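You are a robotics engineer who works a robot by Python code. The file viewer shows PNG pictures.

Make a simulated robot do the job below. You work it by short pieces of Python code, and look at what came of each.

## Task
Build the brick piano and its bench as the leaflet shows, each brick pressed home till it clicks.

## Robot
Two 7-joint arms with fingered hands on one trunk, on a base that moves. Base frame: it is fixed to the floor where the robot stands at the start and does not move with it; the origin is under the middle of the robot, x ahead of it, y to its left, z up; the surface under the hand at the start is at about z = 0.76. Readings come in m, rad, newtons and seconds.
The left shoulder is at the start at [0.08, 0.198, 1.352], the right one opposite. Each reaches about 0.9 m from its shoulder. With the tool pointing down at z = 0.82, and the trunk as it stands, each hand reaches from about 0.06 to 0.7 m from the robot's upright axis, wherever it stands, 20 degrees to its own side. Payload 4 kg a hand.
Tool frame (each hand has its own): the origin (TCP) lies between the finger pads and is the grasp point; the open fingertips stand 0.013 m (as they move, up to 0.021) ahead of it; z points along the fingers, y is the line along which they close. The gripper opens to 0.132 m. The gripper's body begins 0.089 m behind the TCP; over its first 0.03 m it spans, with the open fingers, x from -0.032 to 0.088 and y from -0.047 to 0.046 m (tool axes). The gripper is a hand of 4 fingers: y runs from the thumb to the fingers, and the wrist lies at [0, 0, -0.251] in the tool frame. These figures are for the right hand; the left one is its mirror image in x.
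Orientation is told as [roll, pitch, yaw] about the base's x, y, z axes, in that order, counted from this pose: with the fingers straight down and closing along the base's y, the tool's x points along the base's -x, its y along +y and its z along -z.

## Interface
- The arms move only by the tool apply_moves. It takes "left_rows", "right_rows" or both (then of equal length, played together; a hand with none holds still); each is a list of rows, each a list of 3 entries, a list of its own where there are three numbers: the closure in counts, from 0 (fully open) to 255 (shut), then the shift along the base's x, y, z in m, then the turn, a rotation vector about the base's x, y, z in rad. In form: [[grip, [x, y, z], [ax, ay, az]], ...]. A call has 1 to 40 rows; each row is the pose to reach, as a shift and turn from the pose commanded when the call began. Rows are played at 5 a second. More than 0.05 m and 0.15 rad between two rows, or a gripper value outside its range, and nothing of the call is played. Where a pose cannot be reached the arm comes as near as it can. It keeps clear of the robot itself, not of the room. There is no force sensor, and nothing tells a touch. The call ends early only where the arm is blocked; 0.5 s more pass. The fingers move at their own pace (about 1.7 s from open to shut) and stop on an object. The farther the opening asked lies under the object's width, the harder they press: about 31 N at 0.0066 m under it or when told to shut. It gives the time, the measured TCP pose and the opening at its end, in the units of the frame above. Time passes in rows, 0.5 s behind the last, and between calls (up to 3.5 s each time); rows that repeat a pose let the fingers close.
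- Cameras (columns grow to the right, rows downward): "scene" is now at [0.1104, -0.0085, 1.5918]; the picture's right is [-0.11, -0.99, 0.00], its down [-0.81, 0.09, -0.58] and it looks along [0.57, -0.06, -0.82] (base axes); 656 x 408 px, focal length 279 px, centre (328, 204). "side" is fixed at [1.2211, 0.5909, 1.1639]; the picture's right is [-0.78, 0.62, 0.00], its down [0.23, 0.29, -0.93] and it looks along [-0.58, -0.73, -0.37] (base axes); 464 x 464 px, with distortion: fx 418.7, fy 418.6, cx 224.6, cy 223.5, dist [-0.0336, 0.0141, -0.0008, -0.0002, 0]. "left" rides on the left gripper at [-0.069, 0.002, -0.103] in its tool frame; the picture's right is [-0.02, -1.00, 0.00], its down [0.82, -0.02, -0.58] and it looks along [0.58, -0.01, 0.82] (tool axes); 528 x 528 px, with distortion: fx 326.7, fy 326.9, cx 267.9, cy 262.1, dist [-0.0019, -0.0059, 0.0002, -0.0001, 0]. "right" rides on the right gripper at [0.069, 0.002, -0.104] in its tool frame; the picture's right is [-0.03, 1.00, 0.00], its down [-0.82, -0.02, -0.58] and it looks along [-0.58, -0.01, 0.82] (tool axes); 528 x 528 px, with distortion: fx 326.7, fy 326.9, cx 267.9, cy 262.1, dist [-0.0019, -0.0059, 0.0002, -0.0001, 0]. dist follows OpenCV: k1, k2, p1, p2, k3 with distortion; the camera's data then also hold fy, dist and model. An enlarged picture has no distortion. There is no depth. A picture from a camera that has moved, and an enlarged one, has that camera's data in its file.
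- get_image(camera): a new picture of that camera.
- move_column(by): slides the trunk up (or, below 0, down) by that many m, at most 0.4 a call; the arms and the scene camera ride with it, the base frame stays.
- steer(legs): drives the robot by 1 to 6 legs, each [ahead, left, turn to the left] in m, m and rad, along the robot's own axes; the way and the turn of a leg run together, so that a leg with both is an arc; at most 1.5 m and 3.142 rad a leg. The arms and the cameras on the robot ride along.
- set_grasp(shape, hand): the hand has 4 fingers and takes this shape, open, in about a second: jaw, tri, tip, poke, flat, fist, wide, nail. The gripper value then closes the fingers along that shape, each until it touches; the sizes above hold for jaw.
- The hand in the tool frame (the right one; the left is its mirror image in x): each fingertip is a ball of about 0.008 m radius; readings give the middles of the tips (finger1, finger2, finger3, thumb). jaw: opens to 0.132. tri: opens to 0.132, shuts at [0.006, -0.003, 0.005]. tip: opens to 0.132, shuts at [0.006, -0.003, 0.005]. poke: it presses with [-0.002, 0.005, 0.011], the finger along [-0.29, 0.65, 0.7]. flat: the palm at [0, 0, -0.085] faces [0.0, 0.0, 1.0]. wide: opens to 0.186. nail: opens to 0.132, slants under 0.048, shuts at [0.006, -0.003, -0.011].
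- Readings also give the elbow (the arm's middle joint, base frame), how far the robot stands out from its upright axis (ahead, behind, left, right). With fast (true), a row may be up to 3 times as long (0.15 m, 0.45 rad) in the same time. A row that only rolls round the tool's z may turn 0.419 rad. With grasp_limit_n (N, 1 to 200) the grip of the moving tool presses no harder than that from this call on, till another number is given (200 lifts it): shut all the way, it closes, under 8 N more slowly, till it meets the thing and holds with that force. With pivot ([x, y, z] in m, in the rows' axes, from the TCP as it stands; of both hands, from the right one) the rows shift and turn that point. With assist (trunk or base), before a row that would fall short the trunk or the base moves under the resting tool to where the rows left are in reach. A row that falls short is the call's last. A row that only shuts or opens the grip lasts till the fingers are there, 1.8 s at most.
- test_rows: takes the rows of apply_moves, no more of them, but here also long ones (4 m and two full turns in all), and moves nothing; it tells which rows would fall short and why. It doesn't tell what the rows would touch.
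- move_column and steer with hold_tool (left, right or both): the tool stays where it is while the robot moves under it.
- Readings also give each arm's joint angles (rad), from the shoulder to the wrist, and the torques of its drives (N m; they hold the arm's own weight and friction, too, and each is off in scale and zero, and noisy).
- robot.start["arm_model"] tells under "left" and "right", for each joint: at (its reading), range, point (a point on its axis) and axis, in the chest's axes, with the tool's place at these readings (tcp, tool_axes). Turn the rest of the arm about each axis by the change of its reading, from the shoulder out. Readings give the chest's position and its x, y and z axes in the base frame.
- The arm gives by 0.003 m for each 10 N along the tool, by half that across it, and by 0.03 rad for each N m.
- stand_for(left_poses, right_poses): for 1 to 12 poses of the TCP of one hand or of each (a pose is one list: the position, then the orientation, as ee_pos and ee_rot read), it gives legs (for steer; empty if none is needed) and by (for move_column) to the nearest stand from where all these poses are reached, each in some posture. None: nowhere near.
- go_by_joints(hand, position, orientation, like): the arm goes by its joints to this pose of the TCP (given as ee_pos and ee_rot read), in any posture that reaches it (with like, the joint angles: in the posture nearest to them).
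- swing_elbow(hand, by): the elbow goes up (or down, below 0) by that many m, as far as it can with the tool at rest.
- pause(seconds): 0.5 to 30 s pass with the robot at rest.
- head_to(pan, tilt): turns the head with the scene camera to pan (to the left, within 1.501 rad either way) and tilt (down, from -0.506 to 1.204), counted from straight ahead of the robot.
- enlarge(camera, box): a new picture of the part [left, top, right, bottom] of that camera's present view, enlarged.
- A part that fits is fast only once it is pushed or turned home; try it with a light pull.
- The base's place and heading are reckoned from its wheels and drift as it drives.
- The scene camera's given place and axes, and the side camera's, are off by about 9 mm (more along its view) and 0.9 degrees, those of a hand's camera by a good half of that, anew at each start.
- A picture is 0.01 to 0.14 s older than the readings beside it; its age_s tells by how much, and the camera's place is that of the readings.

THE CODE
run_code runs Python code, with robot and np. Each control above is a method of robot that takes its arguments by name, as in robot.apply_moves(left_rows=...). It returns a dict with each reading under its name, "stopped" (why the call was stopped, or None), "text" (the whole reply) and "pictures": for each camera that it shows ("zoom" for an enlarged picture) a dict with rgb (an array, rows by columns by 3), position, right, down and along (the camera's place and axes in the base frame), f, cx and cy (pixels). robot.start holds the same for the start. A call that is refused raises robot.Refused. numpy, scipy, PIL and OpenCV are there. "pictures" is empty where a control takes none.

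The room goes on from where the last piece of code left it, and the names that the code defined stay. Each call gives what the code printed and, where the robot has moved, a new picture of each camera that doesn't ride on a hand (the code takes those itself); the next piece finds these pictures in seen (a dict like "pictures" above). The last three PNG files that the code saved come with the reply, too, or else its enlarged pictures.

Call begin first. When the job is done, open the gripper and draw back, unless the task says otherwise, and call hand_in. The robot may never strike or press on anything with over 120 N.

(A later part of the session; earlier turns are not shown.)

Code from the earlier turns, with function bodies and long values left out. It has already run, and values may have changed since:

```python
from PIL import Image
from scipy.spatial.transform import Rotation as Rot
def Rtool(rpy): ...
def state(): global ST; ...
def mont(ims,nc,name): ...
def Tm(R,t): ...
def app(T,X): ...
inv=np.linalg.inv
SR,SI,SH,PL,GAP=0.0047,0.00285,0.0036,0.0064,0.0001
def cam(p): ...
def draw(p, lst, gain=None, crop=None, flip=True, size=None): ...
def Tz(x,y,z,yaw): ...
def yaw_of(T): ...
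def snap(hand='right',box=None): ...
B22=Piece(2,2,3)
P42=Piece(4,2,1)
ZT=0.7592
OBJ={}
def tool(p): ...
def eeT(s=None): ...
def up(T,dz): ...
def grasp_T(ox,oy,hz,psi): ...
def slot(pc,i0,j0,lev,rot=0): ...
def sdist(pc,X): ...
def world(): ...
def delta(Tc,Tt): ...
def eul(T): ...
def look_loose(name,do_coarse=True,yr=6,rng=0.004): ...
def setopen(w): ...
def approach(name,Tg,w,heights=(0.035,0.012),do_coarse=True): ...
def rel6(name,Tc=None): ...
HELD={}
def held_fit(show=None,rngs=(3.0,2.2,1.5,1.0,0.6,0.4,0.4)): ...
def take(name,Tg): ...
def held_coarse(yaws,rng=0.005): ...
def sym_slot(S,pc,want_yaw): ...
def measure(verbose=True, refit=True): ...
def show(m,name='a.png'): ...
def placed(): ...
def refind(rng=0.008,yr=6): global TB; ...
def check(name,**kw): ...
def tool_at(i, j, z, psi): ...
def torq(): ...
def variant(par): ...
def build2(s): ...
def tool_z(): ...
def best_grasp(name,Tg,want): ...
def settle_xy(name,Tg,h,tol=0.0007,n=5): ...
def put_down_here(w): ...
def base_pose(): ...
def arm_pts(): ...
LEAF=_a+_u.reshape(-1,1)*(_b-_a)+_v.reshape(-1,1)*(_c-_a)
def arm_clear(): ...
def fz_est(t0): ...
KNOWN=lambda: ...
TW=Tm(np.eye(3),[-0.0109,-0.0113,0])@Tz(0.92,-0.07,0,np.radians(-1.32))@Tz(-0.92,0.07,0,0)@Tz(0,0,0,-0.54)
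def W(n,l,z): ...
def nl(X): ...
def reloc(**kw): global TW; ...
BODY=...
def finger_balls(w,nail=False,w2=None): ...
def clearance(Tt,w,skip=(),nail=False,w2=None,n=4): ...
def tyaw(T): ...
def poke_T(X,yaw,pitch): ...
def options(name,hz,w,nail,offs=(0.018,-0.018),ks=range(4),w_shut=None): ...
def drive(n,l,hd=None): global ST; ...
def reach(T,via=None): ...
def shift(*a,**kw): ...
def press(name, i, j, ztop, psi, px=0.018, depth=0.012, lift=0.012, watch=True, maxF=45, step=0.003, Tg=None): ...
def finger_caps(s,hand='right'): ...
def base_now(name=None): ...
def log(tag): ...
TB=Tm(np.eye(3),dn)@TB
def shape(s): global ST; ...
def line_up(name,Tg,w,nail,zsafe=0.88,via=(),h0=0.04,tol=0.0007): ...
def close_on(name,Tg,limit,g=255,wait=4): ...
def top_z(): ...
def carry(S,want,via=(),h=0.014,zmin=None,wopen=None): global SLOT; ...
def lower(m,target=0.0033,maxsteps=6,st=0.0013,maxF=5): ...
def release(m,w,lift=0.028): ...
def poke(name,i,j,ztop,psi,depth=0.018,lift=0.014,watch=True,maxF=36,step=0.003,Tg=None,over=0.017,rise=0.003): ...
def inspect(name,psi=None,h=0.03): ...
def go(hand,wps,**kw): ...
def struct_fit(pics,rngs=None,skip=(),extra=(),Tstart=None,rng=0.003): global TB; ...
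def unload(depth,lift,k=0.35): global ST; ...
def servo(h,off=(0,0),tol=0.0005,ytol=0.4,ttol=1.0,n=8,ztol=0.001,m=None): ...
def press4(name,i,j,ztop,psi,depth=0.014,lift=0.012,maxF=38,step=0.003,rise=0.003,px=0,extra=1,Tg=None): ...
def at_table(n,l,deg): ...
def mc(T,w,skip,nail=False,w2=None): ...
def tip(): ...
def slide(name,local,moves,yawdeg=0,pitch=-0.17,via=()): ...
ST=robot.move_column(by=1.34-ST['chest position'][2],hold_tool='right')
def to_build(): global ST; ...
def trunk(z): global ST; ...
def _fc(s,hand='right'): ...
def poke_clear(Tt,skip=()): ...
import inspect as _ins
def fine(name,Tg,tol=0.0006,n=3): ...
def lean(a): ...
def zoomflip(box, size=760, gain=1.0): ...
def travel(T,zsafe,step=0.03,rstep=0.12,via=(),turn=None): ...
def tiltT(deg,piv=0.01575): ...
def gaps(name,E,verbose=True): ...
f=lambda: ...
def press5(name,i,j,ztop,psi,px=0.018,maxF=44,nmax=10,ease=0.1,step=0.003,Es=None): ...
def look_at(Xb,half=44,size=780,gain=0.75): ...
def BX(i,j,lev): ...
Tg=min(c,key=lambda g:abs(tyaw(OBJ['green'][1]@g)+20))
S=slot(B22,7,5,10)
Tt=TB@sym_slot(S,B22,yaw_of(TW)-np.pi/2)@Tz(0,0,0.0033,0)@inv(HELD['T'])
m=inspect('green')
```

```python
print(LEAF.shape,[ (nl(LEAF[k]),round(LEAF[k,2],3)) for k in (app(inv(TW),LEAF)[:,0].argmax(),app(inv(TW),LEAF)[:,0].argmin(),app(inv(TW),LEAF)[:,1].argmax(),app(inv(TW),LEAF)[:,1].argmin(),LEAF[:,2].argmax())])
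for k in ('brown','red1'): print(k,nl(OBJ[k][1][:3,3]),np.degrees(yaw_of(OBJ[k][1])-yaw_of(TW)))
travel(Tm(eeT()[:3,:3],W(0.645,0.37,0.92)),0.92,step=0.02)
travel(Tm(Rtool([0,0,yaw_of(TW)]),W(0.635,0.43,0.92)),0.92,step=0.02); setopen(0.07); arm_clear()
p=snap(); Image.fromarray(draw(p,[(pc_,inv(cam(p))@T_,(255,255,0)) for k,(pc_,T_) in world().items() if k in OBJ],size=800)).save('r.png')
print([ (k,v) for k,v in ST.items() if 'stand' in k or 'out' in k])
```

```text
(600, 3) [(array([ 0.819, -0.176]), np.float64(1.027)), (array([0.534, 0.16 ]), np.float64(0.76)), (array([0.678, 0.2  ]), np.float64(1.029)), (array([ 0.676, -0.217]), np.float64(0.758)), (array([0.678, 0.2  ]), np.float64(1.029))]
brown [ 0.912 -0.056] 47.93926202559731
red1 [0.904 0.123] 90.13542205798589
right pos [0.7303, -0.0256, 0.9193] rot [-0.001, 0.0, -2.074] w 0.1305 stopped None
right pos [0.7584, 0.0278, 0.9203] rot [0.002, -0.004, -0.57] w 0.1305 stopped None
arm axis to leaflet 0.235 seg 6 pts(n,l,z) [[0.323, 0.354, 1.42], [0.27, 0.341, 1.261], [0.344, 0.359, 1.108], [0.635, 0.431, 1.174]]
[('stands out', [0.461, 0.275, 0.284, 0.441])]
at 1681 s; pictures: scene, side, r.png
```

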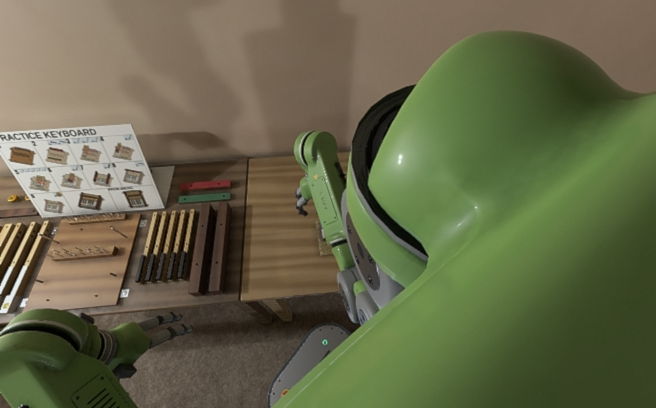

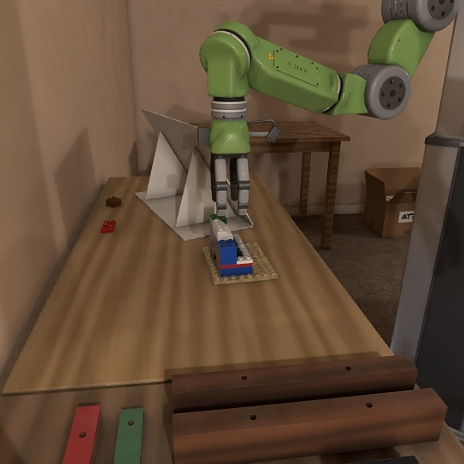

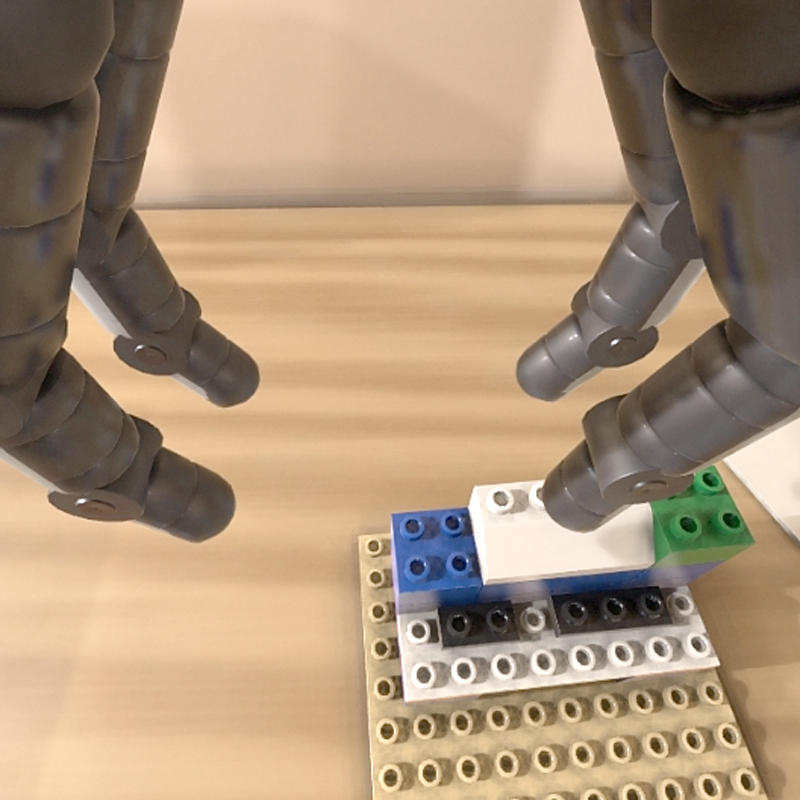

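```python
drive(0.30,0.38); state(); arm_clear(); print(nl(eeT()[:3,3]),eeT()[2,3],ST['right_joint angles'],ST['right_elbow'] if 'right_elbow' in ST else [k for k in ST if 'elbow' in k])
```

```text
base at [0.298 0.38 ] 0.238 stopped None
arm axis to leaflet 0.165 seg 3 pts(n,l,z) [[0.502, 0.306, 1.419], [0.448, 0.293, 1.261], [0.523, 0.311, 1.107], [0.814, 0.382, 1.173]]
[0.813 0.382] 0.9219 [0.569, -0.335, 0.585, 1.656, 2.199, 2.442, 0.874] [0.597, -0.009, 1.1051]
at 1683 s; pictures: scene, side
```

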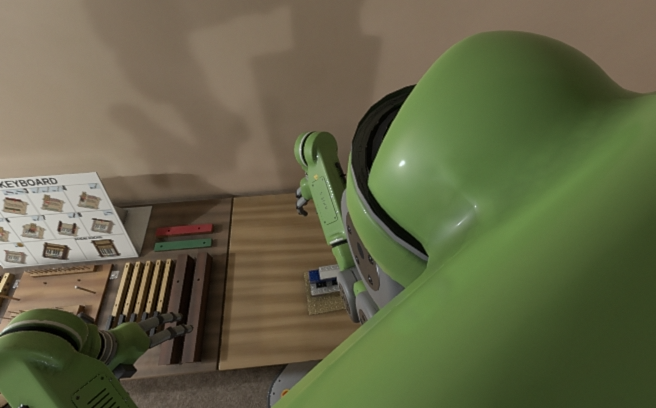

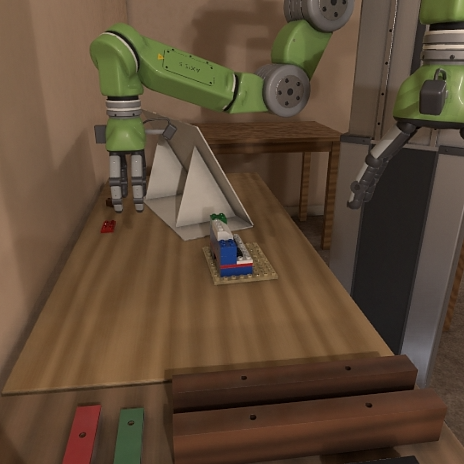

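```python
yw=yaw_of(TW)
travel(Tm(Rtool([0,-0.17,yw]),W(0.875,0.34,0.87)),0,step=0.02); arm_clear()
ST=robot.swing_elbow(hand='right',by=0.14); print(ST['stopped'],ST['right_joint angles']); state(); arm_clear()
print(clearance(eeT(),0.07),nl(app(eeT(),[0,0,-0.251])))
```

```text
right pos [0.9092, -0.1742, 0.8673] rot [0.001, -0.168, -0.577] w 0.0695 stopped None
arm axis to leaflet 0.135 seg 4 pts(n,l,z) [[0.502, 0.306, 1.419], [0.468, 0.302, 1.255], [0.53, 0.309, 1.095], [0.835, 0.34, 1.116]]
None [0.707, -0.637, 1.342, 0.731, 2.686, 1.508, 1.241]
arm axis to leaflet 0.167 seg 4 pts(n,l,z) [[0.502, 0.306, 1.434], [0.402, 0.296, 1.299], [0.537, 0.31, 1.194], [0.834, 0.339, 1.12]]
[('wall', 53.3), ('table', 93.1), ('green', 146.0), ('slope', 148.1)] [0.833 0.34 ]
at 1688 s; pictures: scene, side
```

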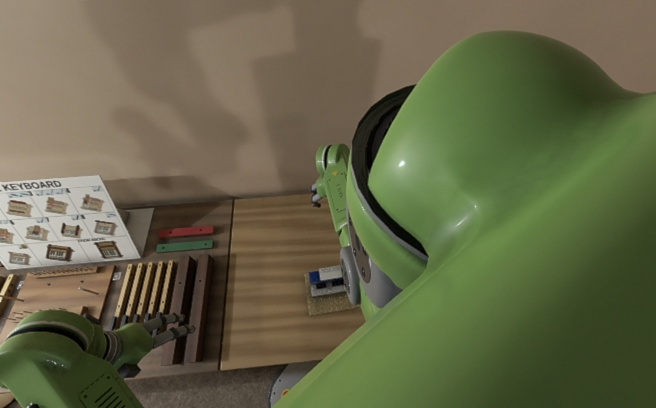

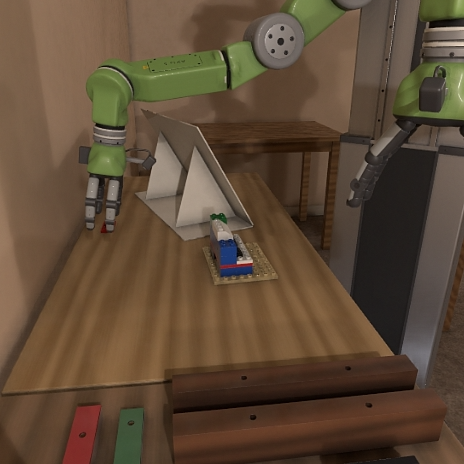

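```python
for l in (0.27,0.20,0.14):
    T1=Tm(Rtool([0,-0.17,yw]),W(0.89,l,0.86)); print(l,clearance(T1,0.07,n=2))
    travel(T1,0,step=0.02); state(); c=arm_clear(); print(c,ST['right_joint angles'])
    if c is not None and c<0.095: break
p=snap(); Image.fromarray(draw(p,[(pc_,inv(cam(p))@T_,(255,255,0)) for k,(pc_,T_) in world().items() if k in OBJ],size=800)).save('r.png')
```

```text
0.27 [('wall', 38.5), ('table', 82.2)]
right pos [0.8844, -0.241, 0.8586] rot [-0.004, -0.165, -0.567] w 0.0695 stopped None
arm axis to leaflet 0.135 seg 4 pts(n,l,z) [[0.502, 0.306, 1.434], [0.415, 0.315, 1.29], [0.554, 0.301, 1.19], [0.848, 0.272, 1.107]]
0.1353285985086704 [0.906, -0.545, 1.283, 0.677, 2.726, 1.484, 1.035]
0.2 [('wall', 38.5), ('red1', 74.1)]
right pos [0.8443, -0.3013, 0.8605] rot [0.006, -0.175, -0.567] w 0.0695 stopped None
arm axis to leaflet 0.113 seg 4 pts(n,l,z) [[0.5, 0.305, 1.433], [0.426, 0.329, 1.284], [0.563, 0.286, 1.19], [0.845, 0.197, 1.109]]
0.11320167566705032 [1.112, -0.483, 1.262, 0.642, 2.77, 1.489, 0.815]
0.14 [('wall', 38.5), ('red1', 73.7)]
right pos [0.8119, -0.3529, 0.8592] rot [0.002, -0.17, -0.575] w 0.0695 stopped None
arm axis to leaflet 0.109 seg 4 pts(n,l,z) [[0.5, 0.305, 1.433], [0.445, 0.332, 1.276], [0.581, 0.266, 1.195], [0.846, 0.138, 1.108]]
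0.10935347643628641 [1.258, -0.374, 1.239, 0.536, 2.791, 1.478, 0.677]
at 1695 s; pictures: scene, side, r.png
```

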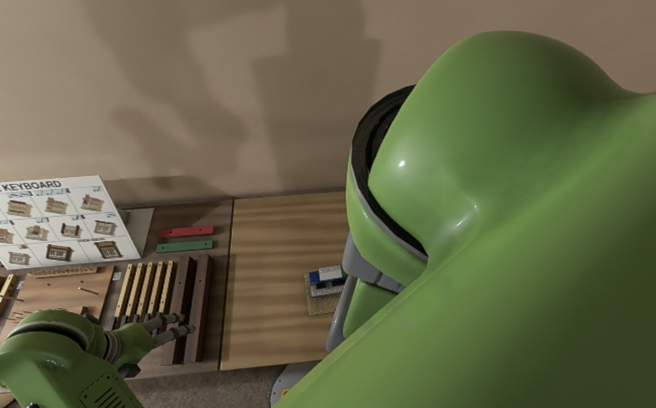

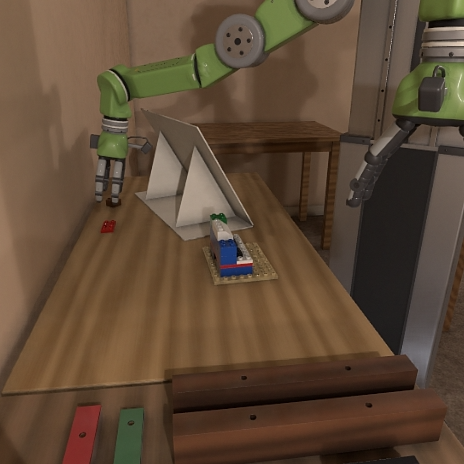

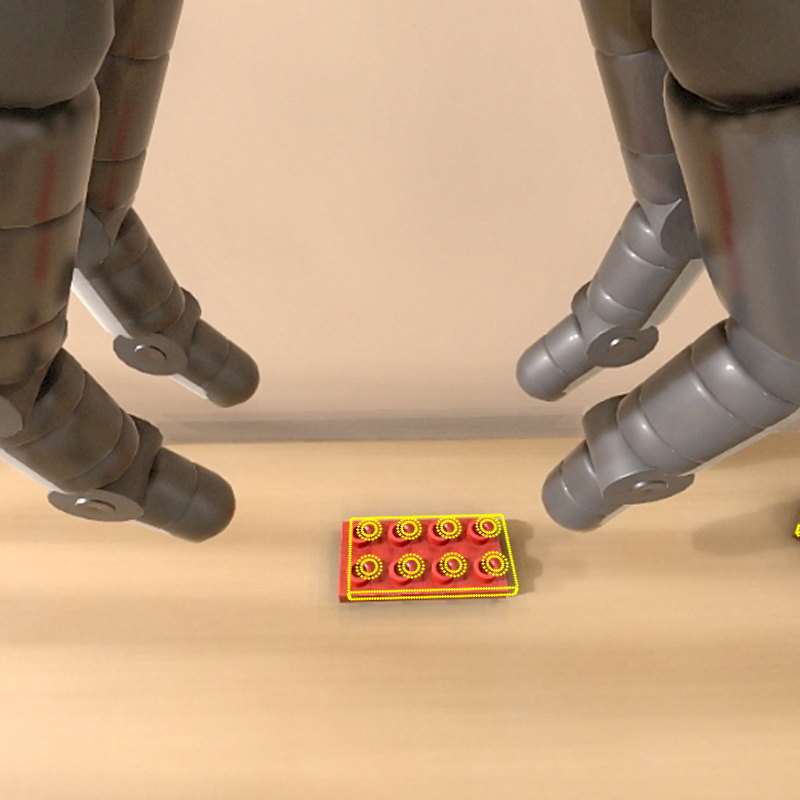

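```python
AM=robot.start['arm_model']['right']; print(type(AM), AM if len(str(AM))<2500 else str(AM)[:2500]); print([k for k in ST.keys()])
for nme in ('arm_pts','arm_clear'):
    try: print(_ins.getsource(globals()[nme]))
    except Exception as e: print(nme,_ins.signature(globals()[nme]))
p,z,T=look_loose('red1',yr=6,rng=0.008); print(nl(T[:3,3]))
```

```text
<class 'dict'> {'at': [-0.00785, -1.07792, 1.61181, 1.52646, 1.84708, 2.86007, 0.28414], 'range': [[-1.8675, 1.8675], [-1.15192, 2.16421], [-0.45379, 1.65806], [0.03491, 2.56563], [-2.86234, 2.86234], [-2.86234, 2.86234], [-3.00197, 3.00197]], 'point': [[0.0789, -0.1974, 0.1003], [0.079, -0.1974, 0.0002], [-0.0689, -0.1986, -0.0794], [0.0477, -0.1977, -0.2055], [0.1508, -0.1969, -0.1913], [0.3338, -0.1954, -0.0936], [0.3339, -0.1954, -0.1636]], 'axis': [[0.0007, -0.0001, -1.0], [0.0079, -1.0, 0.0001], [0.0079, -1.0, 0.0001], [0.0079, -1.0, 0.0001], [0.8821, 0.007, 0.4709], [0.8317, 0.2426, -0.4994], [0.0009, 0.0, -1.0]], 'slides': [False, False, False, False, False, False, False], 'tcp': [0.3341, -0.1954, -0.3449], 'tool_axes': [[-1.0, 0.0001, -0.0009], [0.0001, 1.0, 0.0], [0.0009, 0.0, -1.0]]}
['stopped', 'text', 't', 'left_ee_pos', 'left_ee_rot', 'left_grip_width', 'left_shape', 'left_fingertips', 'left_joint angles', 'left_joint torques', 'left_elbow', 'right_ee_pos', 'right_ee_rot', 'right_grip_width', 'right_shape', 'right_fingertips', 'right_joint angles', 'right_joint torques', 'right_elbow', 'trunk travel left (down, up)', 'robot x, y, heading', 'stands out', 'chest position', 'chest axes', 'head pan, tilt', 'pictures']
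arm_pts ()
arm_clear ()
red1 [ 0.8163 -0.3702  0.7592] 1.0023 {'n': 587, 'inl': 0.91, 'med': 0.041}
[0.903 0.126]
at 1695 s; pictures: 4880_zoom.png
```

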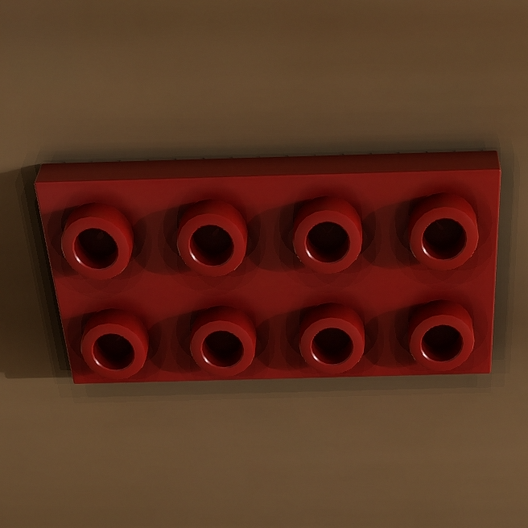

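```python
Q0=np.array(AM['at']); AP=np.array(AM['point']); AX=np.array(AM['axis']); AX/=np.linalg.norm(AX,axis=1)[:,None]; RG=np.array(AM['range'])
def chestT(off=(0,0,0)): return Tm(np.array(ST['chest axes']).T,np.array(ST['chest position'])+off)
def fk(q,C):
    T=C.copy(); pts=[]
    for k in range(7):
        pts.append(app(T,AP[k])); R=Rot.from_rotvec(AX[k]*(q[k]-Q0[k])).as_matrix(); T=T@Tm(R,AP[k]-R@AP[k])
    return T@Tm(np.array(AM['tool_axes']).T,AM['tcp']),np.array(pts)
def ikc(q,Tgoal,C,n=12):
    q=np.array(q,float); T0,_=fk(q,C); d,rv=Tgoal[:3,3]-T0[:3,3],Rot.from_matrix(Tgoal[:3,:3]@T0[:3,:3].T).as_rotvec()
    for s in np.linspace(0,1,n+1)[1:]:
        Tg_=Tm(Rot.from_rotvec(rv*s).as_matrix()@T0[:3,:3],T0[:3,3]+d*s)
        for it in range(6):
            T,_=fk(q,C); e=np.r_[Tg_[:3,3]-T[:3,3],0.3*Rot.from_matrix(Tg_[:3,:3]@T[:3,:3].T).as_rotvec()]
            J=np.zeros((6,7))
            for k in range(7):
                q2=q.copy(); q2[k]+=1e-5; T2,_=fk(q2,C); J[:,k]=np.r_[T2[:3,3]-T[:3,3],0.3*Rot.from_matrix(T2[:3,:3]@T[:3,:3].T).as_rotvec()]/1e-5
            q=np.clip(q+J.T@np.linalg.solve(J@J.T+1e-5*np.eye(6),e),RG[:,0]+0.03,RG[:,1]-0.03)
    return q,float(np.linalg.norm(e))
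def qclear(q,C):
    T,P=fk(q,C); ch=[P[1],P[2],P[3],P[4],P[5],T[:3,3]-T[:3,2]*0.16]; out=[]
    for a,b in zip(ch[:-1],ch[1:]):
        X=a+(b-a)*np.linspace(0,1,15)[:,None]; out.append(round(float(np.linalg.norm(X[:,None]-LEAF[None],axis=2).min()),3))
    return out
C=chestT(); q=np.array(ST['right_joint angles']); print((fk(q,C)[0][:3,3]-eeT()[:3,3]).round(4),qclear(q,C))
Tr=poke_T(app(OBJ['red1'][1],[0,0,P42.h+0.0112]),yw,-0.17); q1,e=ikc(q,Tr,C); print('red1',q1.round(2),round(e,4),qclear(q1,C),clearance(Tr,0.07,skip=['red1'],n=3))
Tb=OBJ['brown'][1]
for pitch in (-0.08,-0.12,-0.17):
  for off in ((0,0,0),(0,-0.06,0),(0,-0.12,0),(0,-0.06,-0.05)):
    Tt=Tm(Rtool([0,pitch,yw]),Tb[:3,3]+[0,0,0.0205]); C2=chestT(TW[:3,:3]@np.array(off)); qa,_=ikc(q,up(Tt,0.06),C2); q2,e=ikc(qa,Tt,C2)
    print(pitch,off,q2.round(2),round(e,4),qclear(q2,C2),clearance(Tt,0.06,skip=['brown'],n=3) if off==(0,0,0) else '')
```

```text
[-0.0008 -0.0001  0.0007] [0.365, 0.203, 0.118, 0.109, 0.147]
red1 [ 1.27 -0.09  0.84  0.48  2.83  1.27  0.72] 0.0164 [0.324, 0.16, 0.072, 0.067, 0.143] [('table', 4.2), ('wall', 27.7), ('leaf', 90.3)]
-0.08 (0, 0, 0) [ 1.84 -0.44  1.63  0.07  2.36  1.51 -0.01] 0.6327 [0.371, 0.257, 0.185, 0.112, 0.083] [('table', 3.7), ('wall', 6.2), ('leaf', 56.9)]
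-0.08 (0, -0.06, 0) [1.46 0.59 0.22 0.27 2.83 1.2  0.56] 0.014 [0.284, 0.178, 0.1, 0.08, 0.11] 
-0.08 (0, -0.12, 0) [1.36 0.28 0.61 0.25 2.83 1.25 0.65] 0.0041 [0.282, 0.172, 0.091, 0.069, 0.11] 
-0.08 (0, -0.06, -0.05) [1.46 0.35 0.67 0.21 2.8  1.38 0.51] 0.0 [0.237, 0.143, 0.072, 0.063, 0.11] 
-0.12 (0, 0, 0) [ 1.84 -0.82  1.52  0.68  0.15 -2.14  2.97] 0.8597 [0.43, 0.268, 0.181, 0.117, 0.114] [('table', 2.9), ('wall', 10.8), ('leaf', 47.8)]
-0.12 (0, -0.06, 0) [1.48 0.51 0.26 0.37 2.83 1.23 0.52] 0.0211 [0.281, 0.165, 0.088, 0.068, 0.101] 
-0.12 (0, -0.12, 0) [1.37 0.22 0.61 0.34 2.83 1.26 0.63] 0.0128 [0.283, 0.165, 0.084, 0.059, 0.101] 
-0.12 (0, -0.06, -0.05) [1.48 0.29 0.71 0.24 2.83 1.36 0.49] 0.0029 [0.239, 0.14, 0.068, 0.056, 0.101] 
-0.17 (0, 0, 0) [ 1.56  2.13 -0.42  0.06  2.83 -0.26  1.08] 0.4891 [0.453, 0.499, 0.54, 0.54, 0.598] [('table', 1.9), ('wall', 16.7), ('leaf', 37.2)]
-0.17 (0, -0.06, 0) [1.49 0.44 0.25 0.5  2.83 1.25 0.49] 0.0321 [0.28, 0.153, 0.077, 0.055, 0.089] 
-0.17 (0, -0.12, 0) [1.39 0.17 0.56 0.5  2.83 1.28 0.59] 0.0222 [0.285, 0.155, 0.075, 0.046, 0.089] 
-0.17 (0, -0.06, -0.05) [1.49 0.22 0.69 0.38 2.83 1.38 0.46] 0.0138 [0.242, 0.129, 0.057, 0.043, 0.089]
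at 1695 s; pictures: none, as the robot has not moved
```

```python
from scipy.optimize import minimize
LT=LEAF[LEAF[:,2]>0.95]
def softclear(q,C):
    T,P=fk(q,C); ch=[P[2],P[3],P[4],P[5],T[:3,3]-T[:3,2]*0.16]; X=np.concatenate([a+(b-a)*np.linspace(0,1,25)[:,None] for a,b in zip(ch[:-1],ch[1:])])
    return np.linalg.norm(X[:,None]-LT[None],axis=2).min()
def best_post(Tt,C,q0,mar=0.08):
    def con(q):
        T,_=fk(q,C); return np.r_[T[:3,3]-Tt[:3,3],0.3*Rot.from_matrix(T[:3,:3]@Tt[:3,:3].T).as_rotvec()]*10
    r=minimize(lambda q:-softclear(q,C)*10,q0,method='SLSQP',bounds=[(a+mar,b-mar) for a,b in RG],constraints={'type':'eq','fun':con},options=dict(maxiter=60))
    return r.x,float(np.abs(con(r.x)).max()/10),-r.fun/10
print(ST['trunk travel left (down, up)'])
q=np.array(ST['right_joint angles'])
def TR(n_lean,l_lean,yawd=0):  # wrist leans by n_lean toward the robot, by l_lean to the right
    return Rot.from_rotvec(TW[:3,:3]@np.array([l_lean,-n_lean,0])).as_matrix()@Rtool([0,0,yw+np.radians(yawd)])
Xr=app(OBJ['red1'][1],[0,0,P42.h+0.0112])
for off in ((0,0,0),(0,-0.1,0)):
  for nlean,llean in ((0.08,0),(0.12,0),(0.08,-0.1),(0.08,0.1)):
    Tt=Tm(TR(nlean,llean),Xr+[0,0,0.005]); C2=chestT(TW[:3,:3]@np.array(off)); q2,e,c=best_post(Tt,C2,q)
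    print('red',off,nlean,llean,q2.round(2),round(e,4),round(c,3),'elbow z',fk(q2,C2)[1][3,2].round(3),clearance(Tt,0.07,skip=['red1'],n=3)[1:])
for off in ((0,-0.06,0),(0,-0.14,0),(0,-0.25,0)):
  for nlean,llean in ((0.10,0),(0.10,-0.1),(0.10,0.1)):
    Tt=Tm(TR(nlean,llean),Tb[:3,3]+[0,0,0.0205]); C2=chestT(TW[:3,:3]@np.array(off)); q2,e,c=best_post(Tt,C2,[1.36,0.28,0.61,0.25,2.7,1.25,0.65])
    print('brown',off,nlean,llean,q2.round(2),round(e,4),round(c,3),'elbow z',fk(q2,C2)[1][3,2].round(3),clearance(Tt,0.06,skip=['brown'],n=3)[1:])
```

```text
[-0.842, -0.003]
red (0, 0, 0) 0.08 0 [1.25 0.04 0.69 0.53 2.78 1.39 0.73] 0.0 0.074 elbow z 1.163 [('wall', 15.1), ('brown', 97.4)]
red (0, 0, 0) 0.12 0 [1.26 0.05 0.5  0.78 2.78 1.44 0.69] 0.0 0.056 elbow z 1.14 [('wall', 19.7), ('brown', 97.5)]
red (0, 0, 0) 0.08 -0.1 [ 1.19 -0.02  1.    0.11  2.75  1.16  0.91] 0.0 0.101 elbow z 1.202 [('wall', 15.0), ('brown', 100.0)]
red (0, 0, 0) 0.08 0.1 [ 1.3   0.42 -0.21  1.17  2.78  1.63  0.57] 0.0005 0.047 elbow z 1.123 [('wall', 15.0), ('brown', 95.2)]
red (0, -0.1, 0) 0.08 0 [ 1.01 -0.16  0.94  0.43  2.78  1.34  0.98] 0.0 0.07 elbow z 1.173 [('wall', 15.1), ('brown', 97.4)]
red (0, -0.1, 0) 0.12 0 [ 1.02 -0.18  0.83  0.63  2.78  1.36  0.97] 0.0 0.056 elbow z 1.155 [('wall', 19.7), ('brown', 97.5)]
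red (0, -0.1, 0) 0.08 -0.1 [ 0.95 -0.16  1.14  0.11  2.71  1.18  1.16] 0.0 0.091 elbow z 1.203 [('wall', 15.0), ('brown', 100.0)]
red (0, -0.1, 0) 0.08 0.1 [1.07 0.07 0.27 1.06 2.78 1.61 0.8 ] 0.0 0.035 elbow z 1.119 [('wall', 15.0), ('brown', 95.2)]
brown (0, -0.06, 0) 0.1 0 [ 1.47  0.58 -0.21  0.98  2.78  1.5   0.44] 0.0156 0.054 elbow z 1.148 [('wall', 8.5), ('leaf', 52.4)]
brown (0, -0.06, 0) 0.1 -0.1 [1.43 0.41 0.35 0.41 2.78 1.21 0.63] 0.0 0.07 elbow z 1.181 [('wall', 8.4), ('leaf', 60.7)]
brown (0, -0.06, 0) 0.1 0.1 [ 1.48  0.6  -0.21  0.96  2.78  1.55  0.4 ] 0.02 0.058 elbow z 1.152 [('wall', 8.4), ('leaf', 44.1)]
brown (0, -0.14, 0) 0.1 0 [1.33 0.25 0.3  0.75 2.78 1.44 0.62] 0.0 0.044 elbow z 1.146 [('wall', 8.5), ('leaf', 52.4)]
brown (0, -0.14, 0) 0.1 -0.1 [1.28 0.12 0.85 0.13 2.78 1.13 0.82] 0.0 0.07 elbow z 1.2 [('wall', 8.4), ('leaf', 60.7)]
brown (0, -0.14, 0) 0.1 0.1 [ 1.38  0.43 -0.21  1.23  2.78  1.7   0.45] 0.0238 0.04 elbow z 1.124 [('wall', 8.4), ('leaf', 44.1)]
brown (0, -0.25, 0) 0.1 0 [ 1.09 -0.07  0.75  0.57  2.78  1.37  0.89] 0.0 0.041 elbow z 1.158 [('wall', 8.5), ('leaf', 52.4)]
brown (0, -0.25, 0) 0.1 -0.1 [ 1.03 -0.1   1.08  0.11  2.74  1.14  1.09] 0.0 0.061 elbow z 1.201 [('wall', 8.4), ('leaf', 60.7)]
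brown (0, -0.25, 0) 0.1 0.1 [ 1.15  0.34 -0.21  1.3   2.78  1.63  0.72] 0.0037 0.023 elbow z 1.112 [('wall', 8.4), ('leaf', 44.1)]
at 1695 s; pictures: none, as the robot has not moved
```

```python
def pokeTR(X,R): return Tm(R,np.array(X)-R@np.array([-0.0012,0.0007,0.0054]))
def poke_room(Tt):
    C=[];R=[]
    for a,b,r in finger_caps({'right_shape':'poke'}):
        for t in np.linspace(0,1,8): C.append(a+(b-a)*t);R.append(r)
    C=app(Tt,np.array(C));R=np.array(R); B=app(Tt,BODY)
    return dict(table=round(float((C[:72,2]-R[:72]-ZT).min()*1000)),wall=round(1000*float(min((0.969-app(inv(TW),C)[:,0]-R).min(),(0.969-app(inv(TW),B)[:,0]).min()))),leaf=round(1000*float(np.linalg.norm(B[:,None]-LEAF[None],axis=2).min())))
Xb=Tb[:3,3]+[0,0,B22.h+0.0112]
for nlean,llean in ((0.08,-0.15),(0.08,-0.25)):
    Tt=pokeTR(Xr,TR(nlean,llean)); q2,e,c=best_post(Tt,C,q); qk,ek=ikc(q,Tt,C); print('red',nlean,llean,q2.round(2),round(e,4),round(c,3),'| follow',qk.round(2),round(ek,4),min(qclear(qk,C)),poke_room(Tt))
for off in ((0,0,0),(0,-0.05,0),(0,-0.1,0)):
  for nlean,llean in ((0.12,-0.15),(0.12,-0.25),(0.12,-0.35),(0.12,-0.45)):
    Tt=pokeTR(Xb,TR(nlean,llean)); C2=chestT(TW[:3,:3]@np.array(off)); q2,e,c=best_post(Tt,C2,[1.36,0.28,0.61,0.25,2.7,1.25,0.65])
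    qa,_=ikc(q,up(Tt,0.05),C2); qk,ek=ikc(qa,Tt,C2)
    print('brown',off,nlean,llean,q2.round(2),round(e,4),round(c,3),'| follow',qk.round(2),round(ek,4),min(qclear(qk,C2)),poke_room(Tt))
```

```text
red 0.08 -0.15 [ 1.16 -0.05  1.03  0.11  2.69  1.14  0.98] 0.0 0.101 | follow [ 1.16 -0.06  0.88  0.37  2.67  1.25  0.92] 0.0 0.085 {'table': 31, 'wall': 17, 'leaf': 124}
red 0.08 -0.25 [ 1.1  -0.08  1.05  0.11  2.57  1.11  1.12] 0.0 0.102 | follow [ 1.1  -0.09  0.89  0.39  2.55  1.23  1.05] 0.0 0.086 {'table': 27, 'wall': 17, 'leaf': 133}
brown (0, 0, 0) 0.12 -0.15 [1.51 0.57 0.17 0.43 2.78 1.16 0.57] 0.0 0.083 | follow [1.51 0.58 0.31 0.2  2.81 1.06 0.61] 0.0 0.091 {'table': 43, 'wall': 12, 'leaf': 60}
brown (0, 0, 0) 0.12 -0.25 [1.47 0.46 0.49 0.11 2.72 0.96 0.75] 0.0 0.094 | follow [1.47 0.44 0.45 0.23 2.71 1.02 0.72] 0.0 0.089 {'table': 39, 'wall': 12, 'leaf': 68}
brown (0, 0, 0) 0.12 -0.35 [1.43 0.37 0.58 0.11 2.6  0.91 0.89] 0.0 0.092 | follow [1.43 0.35 0.51 0.26 2.6  0.98 0.85] 0.0 0.086 {'table': 36, 'wall': 12, 'leaf': 77}
brown (0, 0, 0) 0.12 -0.45 [1.39 0.32 0.62 0.11 2.46 0.87 1.05] 0.0 0.09 | follow [1.39 0.3  0.53 0.29 2.47 0.94 0.99] 0.0 0.082 {'table': 32, 'wall': 12, 'leaf': 85}
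brown (0, -0.05, 0) 0.12 -0.15 [1.43 0.31 0.67 0.15 2.78 1.09 0.68] 0.0 0.084 | follow [1.43 0.29 0.61 0.25 2.77 1.14 0.67] 0.0 0.08 {'table': 43, 'wall': 12, 'leaf': 60}
brown (0, -0.05, 0) 0.12 -0.25 [1.39 0.23 0.76 0.11 2.68 1.02 0.82] 0.0 0.085 | follow [1.39 0.21 0.67 0.29 2.67 1.1  0.78] 0.0 0.078 {'table': 39, 'wall': 12, 'leaf': 68}
brown (0, -0.05, 0) 0.12 -0.35 [1.34 0.17 0.8  0.11 2.56 0.97 0.97] 0.0 0.084 | follow [1.34 0.15 0.69 0.32 2.55 1.05 0.91] 0.0 0.074 {'table': 36, 'wall': 12, 'leaf': 77}
brown (0, -0.05, 0) 0.12 -0.45 [1.29 0.14 0.82 0.11 2.42 0.93 1.13] 0.0 0.082 | follow [1.29 0.12 0.69 0.34 2.42 1.02 1.05] 0.0 0.07 {'table': 32, 'wall': 12, 'leaf': 85}
brown (0, -0.1, 0) 0.12 -0.15 [1.34 0.12 0.88 0.11 2.76 1.1  0.78] 0.0 0.079 | follow [1.34 0.1  0.78 0.31 2.73 1.2  0.75] 0.0 0.071 {'table': 43, 'wall': 12, 'leaf': 60}
brown (0, -0.1, 0) 0.12 -0.25 [1.29 0.06 0.93 0.11 2.65 1.05 0.92] 0.0 0.079 | follow [1.29 0.05 0.8  0.35 2.63 1.15 0.87] 0.0 0.069 {'table': 39, 'wall': 12, 'leaf': 68}
brown (0, -0.1, 0) 0.12 -0.35 [1.24 0.02 0.95 0.11 2.52 1.01 1.07] 0.0 0.078 | follow [1.24 0.01 0.81 0.37 2.51 1.12 1.  ] 0.0 0.065 {'table': 36, 'wall': 12, 'leaf': 77}
brown (0, -0.1, 0) 0.12 -0.45 [1.18 0.01 0.95 0.11 2.38 0.99 1.23] 0.0 0.075 | follow [ 1.18 -0.01  0.79  0.39  2.38  1.09  1.13] 0.0 0.061 {'table': 32, 'wall': 12, 'leaf': 85}
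at 1695 s; pictures: none, as the robot has not moved
```

```python
def nest(name,local,R,rng=0.004):
    pc,T=OBJ[name]; X=lambda T: app(T,[*local,pc.h+0.0112])
    travel(up(pokeTR(X(T),R),0.045),0,step=0.015,rstep=0.08); state(); c=arm_clear(); assert c>0.078
    p,z,T=look_loose(name,rng=rng); print(nl(T[:3,3])); Tw=tool(p); shape('poke'); state()
    shift(delta(Tw,up(pokeTR(X(T),R),0.022))[0],step=0.008); c=arm_clear(); assert c>0.075
    shift([0,0,-0.013],step=0.006); c=arm_clear(); assert c>0.075
    for k in range(3):
        p,z,T=look_loose(name,False); d,_=delta(tool(p),pokeTR(X(T),R)); print((d*1000).round(1))
        if np.hypot(*d[:2])<0.001: break
        shift([d[0]*.8,d[1]*.8,0],hold=2)
    shift([0,0,d[2]+0.003],step=0.003); shift([0,0,-0.004],step=0.002); arm_clear()
    p=snap(); Image.fromarray(draw(p,[(pc,inv(cam(p))@T,(255,255,0))],size=800)).save('r.png')
nest('red1',(0.016,0),TR(0.09,-0.2))
print(ST['right_joint angles'])
```

```text
right pos [0.8257, -0.3555, 0.8255] rot [-0.202, -0.088, -0.566] w 0.0695 stopped None
arm axis to leaflet 0.105 seg 4 pts(n,l,z) [[0.5, 0.305, 1.433], [0.461, 0.317, 1.27], [0.604, 0.275, 1.185], [0.878, 0.194, 1.072]]
red1 [ 0.8161 -0.3712  0.7593] 1.0028 {'n': 620, 'inl': 0.95, 'med': 0.039}
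[0.903 0.125]
arm axis to leaflet 0.094 seg 4 pts(n,l,z) [[0.5, 0.305, 1.433], [0.471, 0.314, 1.268], [0.611, 0.272, 1.178], [0.878, 0.192, 1.049]]
arm axis to leaflet 0.088 seg 4 pts(n,l,z) [[0.5, 0.305, 1.433], [0.477, 0.312, 1.267], [0.615, 0.271, 1.174], [0.878, 0.192, 1.035]]
red1 [ 0.8176 -0.3709  0.7591] 1.0011 {'n': 368, 'inl': 0.94, 'med': 0.066}
[ 0.3  0.3 -8.1]
arm axis to leaflet 0.085 seg 4 pts(n,l,z) [[0.5, 0.305, 1.433], [0.482, 0.311, 1.266], [0.619, 0.269, 1.172], [0.878, 0.191, 1.027]]
[1.101, -0.117, 0.895, 0.421, 2.606, 1.246, 1.018]
at 1703 s; pictures: scene, side, r.png
```

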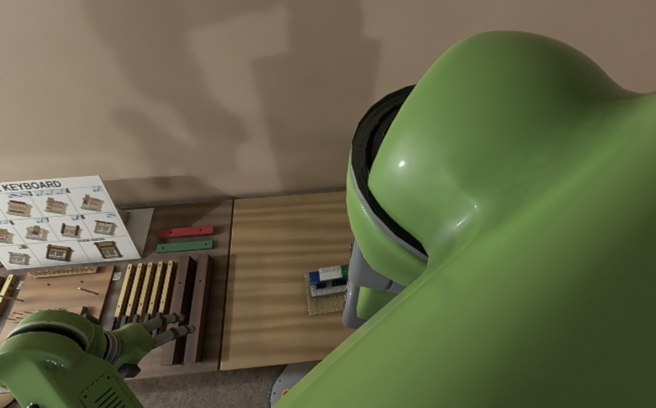

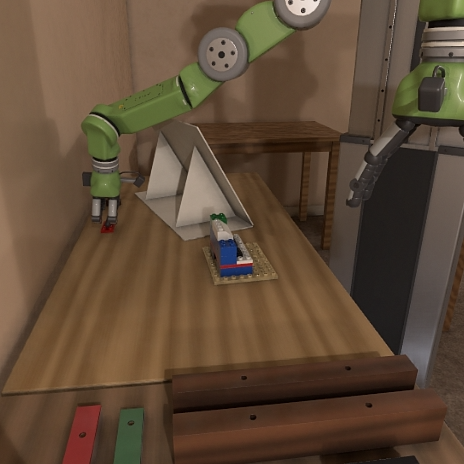

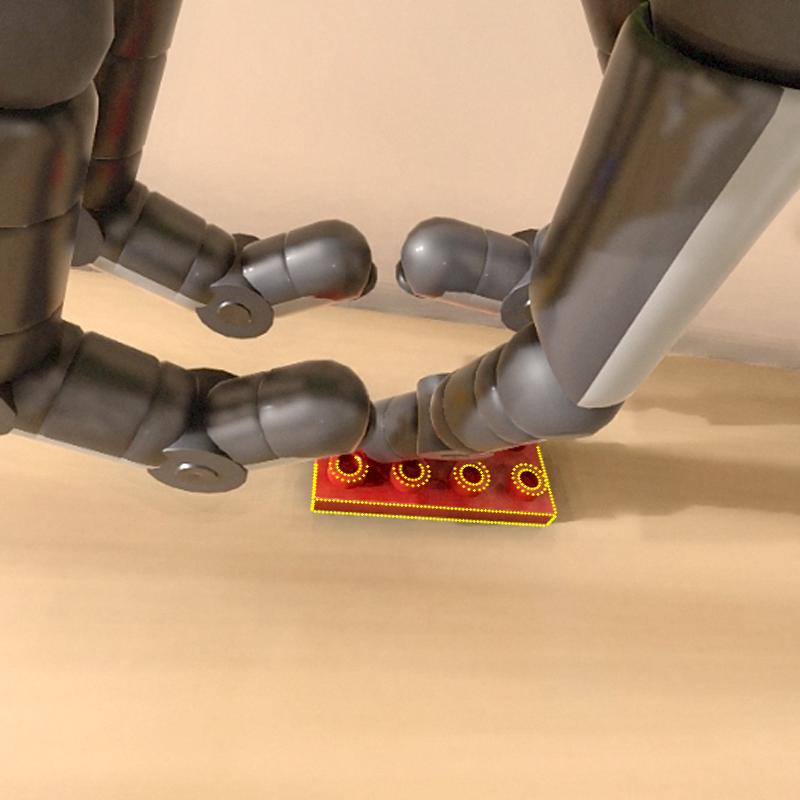

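```python
def drag(name,moves):
    ims=[]
    for dn,dl in moves:
        v=TW[:3,:3]@np.array([dn,dl,0]); shift(v,step=0.004); OBJ[name][1]=Tm(np.eye(3),v)@OBJ[name][1]; c=arm_clear()
        p,z,T=look_loose(name,yr=20,rng=0.004); ims.append(draw(p,[(OBJ[name][0],inv(cam(p))@T,(255,255,0))],size=520))
        print('piece',nl(T[:3,3]),round(np.degrees(yaw_of(T)-yaw_of(TW)),1),'tcp',nl(eeT()[:3,3]),round(eeT()[2,3]-ZT,4),ST['right_joint angles'])
    mont(ims,3,'r.png')
drag('red1',[(-0.015,0.07),(-0.025,0.09),(-0.025,0.10)])
```

```text
arm axis to leaflet 0.102 seg 4 pts(n,l,z) [[0.5, 0.305, 1.433], [0.456, 0.31, 1.271], [0.591, 0.293, 1.166], [0.863, 0.26, 1.028]]
red1 [ 0.8377 -0.3072  0.7591] 1.0141 {'n': 347, 'inl': 0.93, 'med': 0.039}
piece [0.887 0.191] 90.8 tcp [0.888 0.212] 0.0216 [0.93, -0.267, 0.97, 0.518, 2.564, 1.309, 1.169]
arm axis to leaflet 0.141 seg 4 pts(n,l,z) [[0.5, 0.305, 1.433], [0.437, 0.296, 1.277], [0.567, 0.314, 1.166], [0.839, 0.351, 1.028]]
red1 [ 0.8667 -0.2201  0.7593] 1.0466 {'n': 336, 'inl': 0.82, 'med': 0.067}
piece [0.864 0.28 ] 92.7 tcp [0.861 0.302] 0.0216 [0.674, -0.386, 1.038, 0.571, 2.519, 1.377, 1.403]
arm axis to leaflet 0.186 seg 3 pts(n,l,z) [[0.5, 0.305, 1.433], [0.446, 0.28, 1.276], [0.563, 0.335, 1.162], [0.813, 0.451, 1.027]]
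red1 [ 0.9011 -0.1239  0.7594] 1.1701 {'n': 313, 'inl': 0.65, 'med': 0.079}
piece [0.841 0.379] 99.8 tcp [0.838 0.401] 0.0234 [0.372, -0.36, 1.0, 0.593, 2.48, 1.475, 1.662]
at 1718 s; pictures: scene, side, r.png
```

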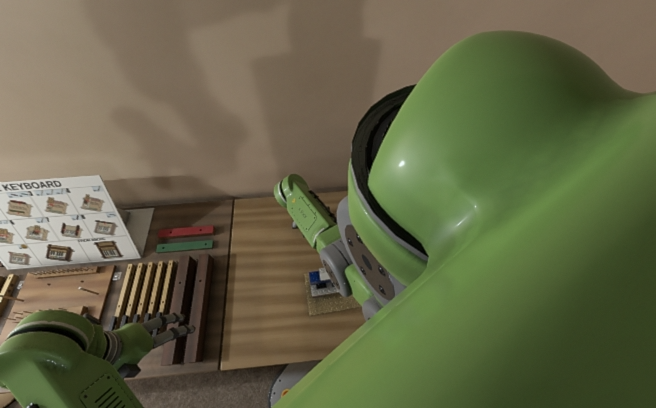

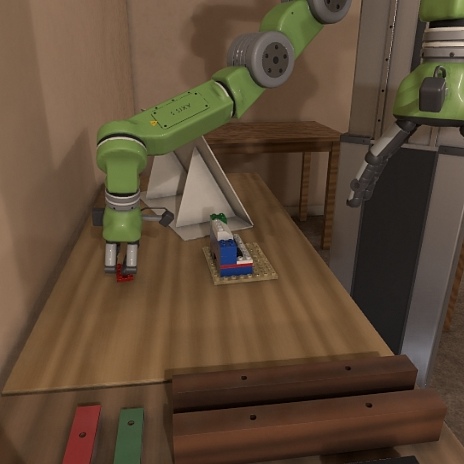

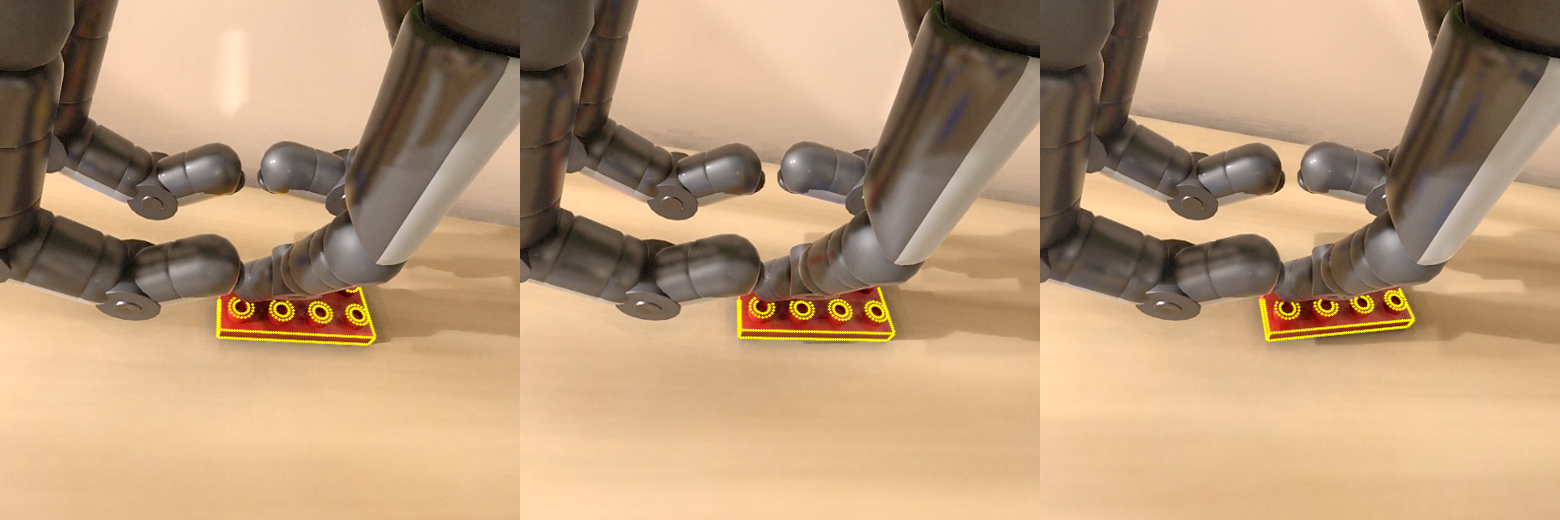

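```python
shift([0,0,-0.001]); drag('red1',[(-0.035,0.05)])
shift([0,0,0.05],step=0.006); shape('jaw'); setopen(0.07); state()
p,z,T=look_loose('red1',yr=15,rng=0.006); print('red1',nl(T[:3,3]),round(np.degrees(yaw_of(T)-yaw_of(TW)),1))
Image.fromarray(draw(p,[(P42,inv(cam(p))@T,(255,255,0))],size=700)).save('r.png')
```

```text
arm axis to leaflet 0.21 seg 3 pts(n,l,z) [[0.501, 0.306, 1.433], [0.449, 0.269, 1.278], [0.554, 0.344, 1.164], [0.779, 0.502, 1.028]]
red1 [ 0.8988 -0.0606  0.7593] 1.2283 {'n': 279, 'inl': 0.87, 'med': 0.056}
piece [0.805 0.431] 103.1 tcp [0.801 0.452] 0.0234 [0.194, -0.389, 1.026, 0.59, 2.47, 1.517, 1.819]
red1 [ 0.8984 -0.0613  0.7595] 1.2263 {'n': 620, 'inl': 0.82, 'med': 0.062}
red1 [0.805 0.431] 103.0
at 1728 s; pictures: scene, side, r.png
```

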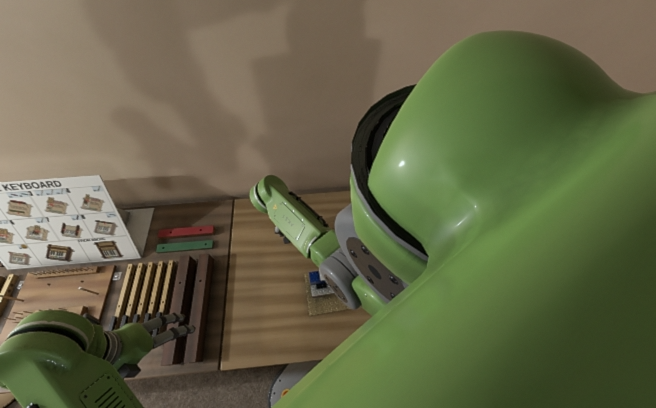

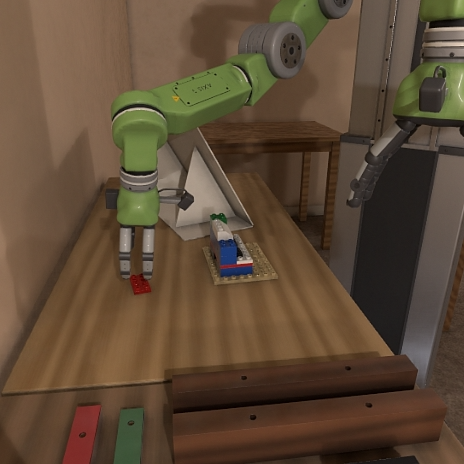

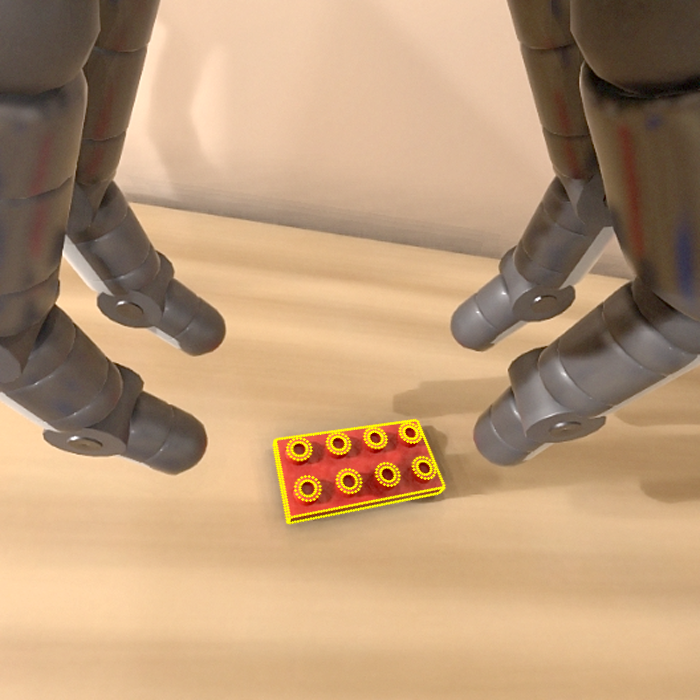

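```python
Rb=TR(0.12,-0.22)
def safe_travel(T1,lim=0.078,**kw):
    C=chestT(); q=np.array(ST['right_joint angles']); T0=eeT(); cs=[]
    for s in (0.25,0.5,0.75,1):
        Ts=Tm(Rot.from_rotvec(Rot.from_matrix(T1[:3,:3]@T0[:3,:3].T).as_rotvec()*s).as_matrix()@T0[:3,:3],T0[:3,3]+(T1[:3,3]-T0[:3,3])*s)
        q,e=ikc(q,Ts,C,n=4); cs.append(min(qclear(q,C)))
    print('predicted',cs,round(e,4),q.round(2)); assert min(cs)>lim and e<0.003
    travel(T1,0,step=kw.get('step',0.018),rstep=0.08); state(); return arm_clear()
for n_,l_ in ((0.865,0.33),(0.89,0.19),(0.898,0.07),(0.902,-0.02)):
    T1=Tm(Rb,W(n_,l_,0.85)); print(clearance(T1,0.07,n=3)); safe_travel(T1)
p,z,T=look_loose('brown',yr=10,rng=0.008); print('brown',nl(T[:3,3]),round(np.degrees(yaw_of(T)-yaw_of(TW)),1))
Image.fromarray(draw(p,[(B22,inv(cam(p))@T,(255,255,0))],size=800)).save('r.png')
```

```text
[('wall', 57.3), ('table', 64.1), ('red1', 68.6)]
predicted [0.206, 0.196, 0.186, 0.175] 0.0 [ 0.58 -0.54  1.25  0.68  2.42  1.58  1.39]
right pos [0.8929, -0.1801, 0.8492] rot [-0.216, -0.114, -0.56] w 0.0697 stopped None
arm axis to leaflet 0.173 seg 4 pts(n,l,z) [[0.501, 0.305, 1.433], [0.416, 0.286, 1.289], [0.549, 0.316, 1.185], [0.834, 0.382, 1.092]]
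[('wall', 32.3), ('table', 64.1), ('leaf', 114.2)]
predicted [0.159, 0.145, 0.132, 0.121] 0.0 [ 0.98 -0.44  1.21  0.61  2.51  1.46  1.04]
right pos [0.8396, -0.3106, 0.8529] rot [-0.216, -0.121, -0.562] w 0.0697 stopped None
arm axis to leaflet 0.121 seg 4 pts(n,l,z) [[0.501, 0.305, 1.433], [0.429, 0.317, 1.282], [0.57, 0.292, 1.187], [0.859, 0.241, 1.095]]
[('wall', 24.3), ('table', 64.1), ('leaf', 83.6)]
predicted [0.114, 0.108, 0.106, 0.106] 0.0 [ 1.26 -0.21  1.1   0.48  2.6   1.37  0.77]
right pos [0.7814, -0.4146, 0.8478] rot [-0.222, -0.119, -0.558] w 0.0697 stopped None
arm axis to leaflet 0.107 seg 4 pts(n,l,z) [[0.501, 0.306, 1.433], [0.469, 0.322, 1.268], [0.607, 0.254, 1.193], [0.868, 0.126, 1.094]]
[('wall', 20.3), ('leaf', 59.0), ('brown', 60.9)]
predicted [0.107, 0.109, 0.11, 0.111] 0.0 [1.44 0.08 0.92 0.32 2.66 1.29 0.62]
right pos [0.736, -0.4938, 0.8513] rot [-0.222, -0.116, -0.554] w 0.0697 stopped None
arm axis to leaflet 0.11 seg 4 pts(n,l,z) [[0.502, 0.304, 1.433], [0.51, 0.298, 1.265], [0.64, 0.204, 1.203], [0.872, 0.034, 1.094]]
brown [ 0.7279 -0.5261  0.7593] 0.2732 {'n': 402, 'inl': 0.86, 'med': 0.038}
brown [ 0.913 -0.053] 48.4
at 1740 s; pictures: scene, side, r.png
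```

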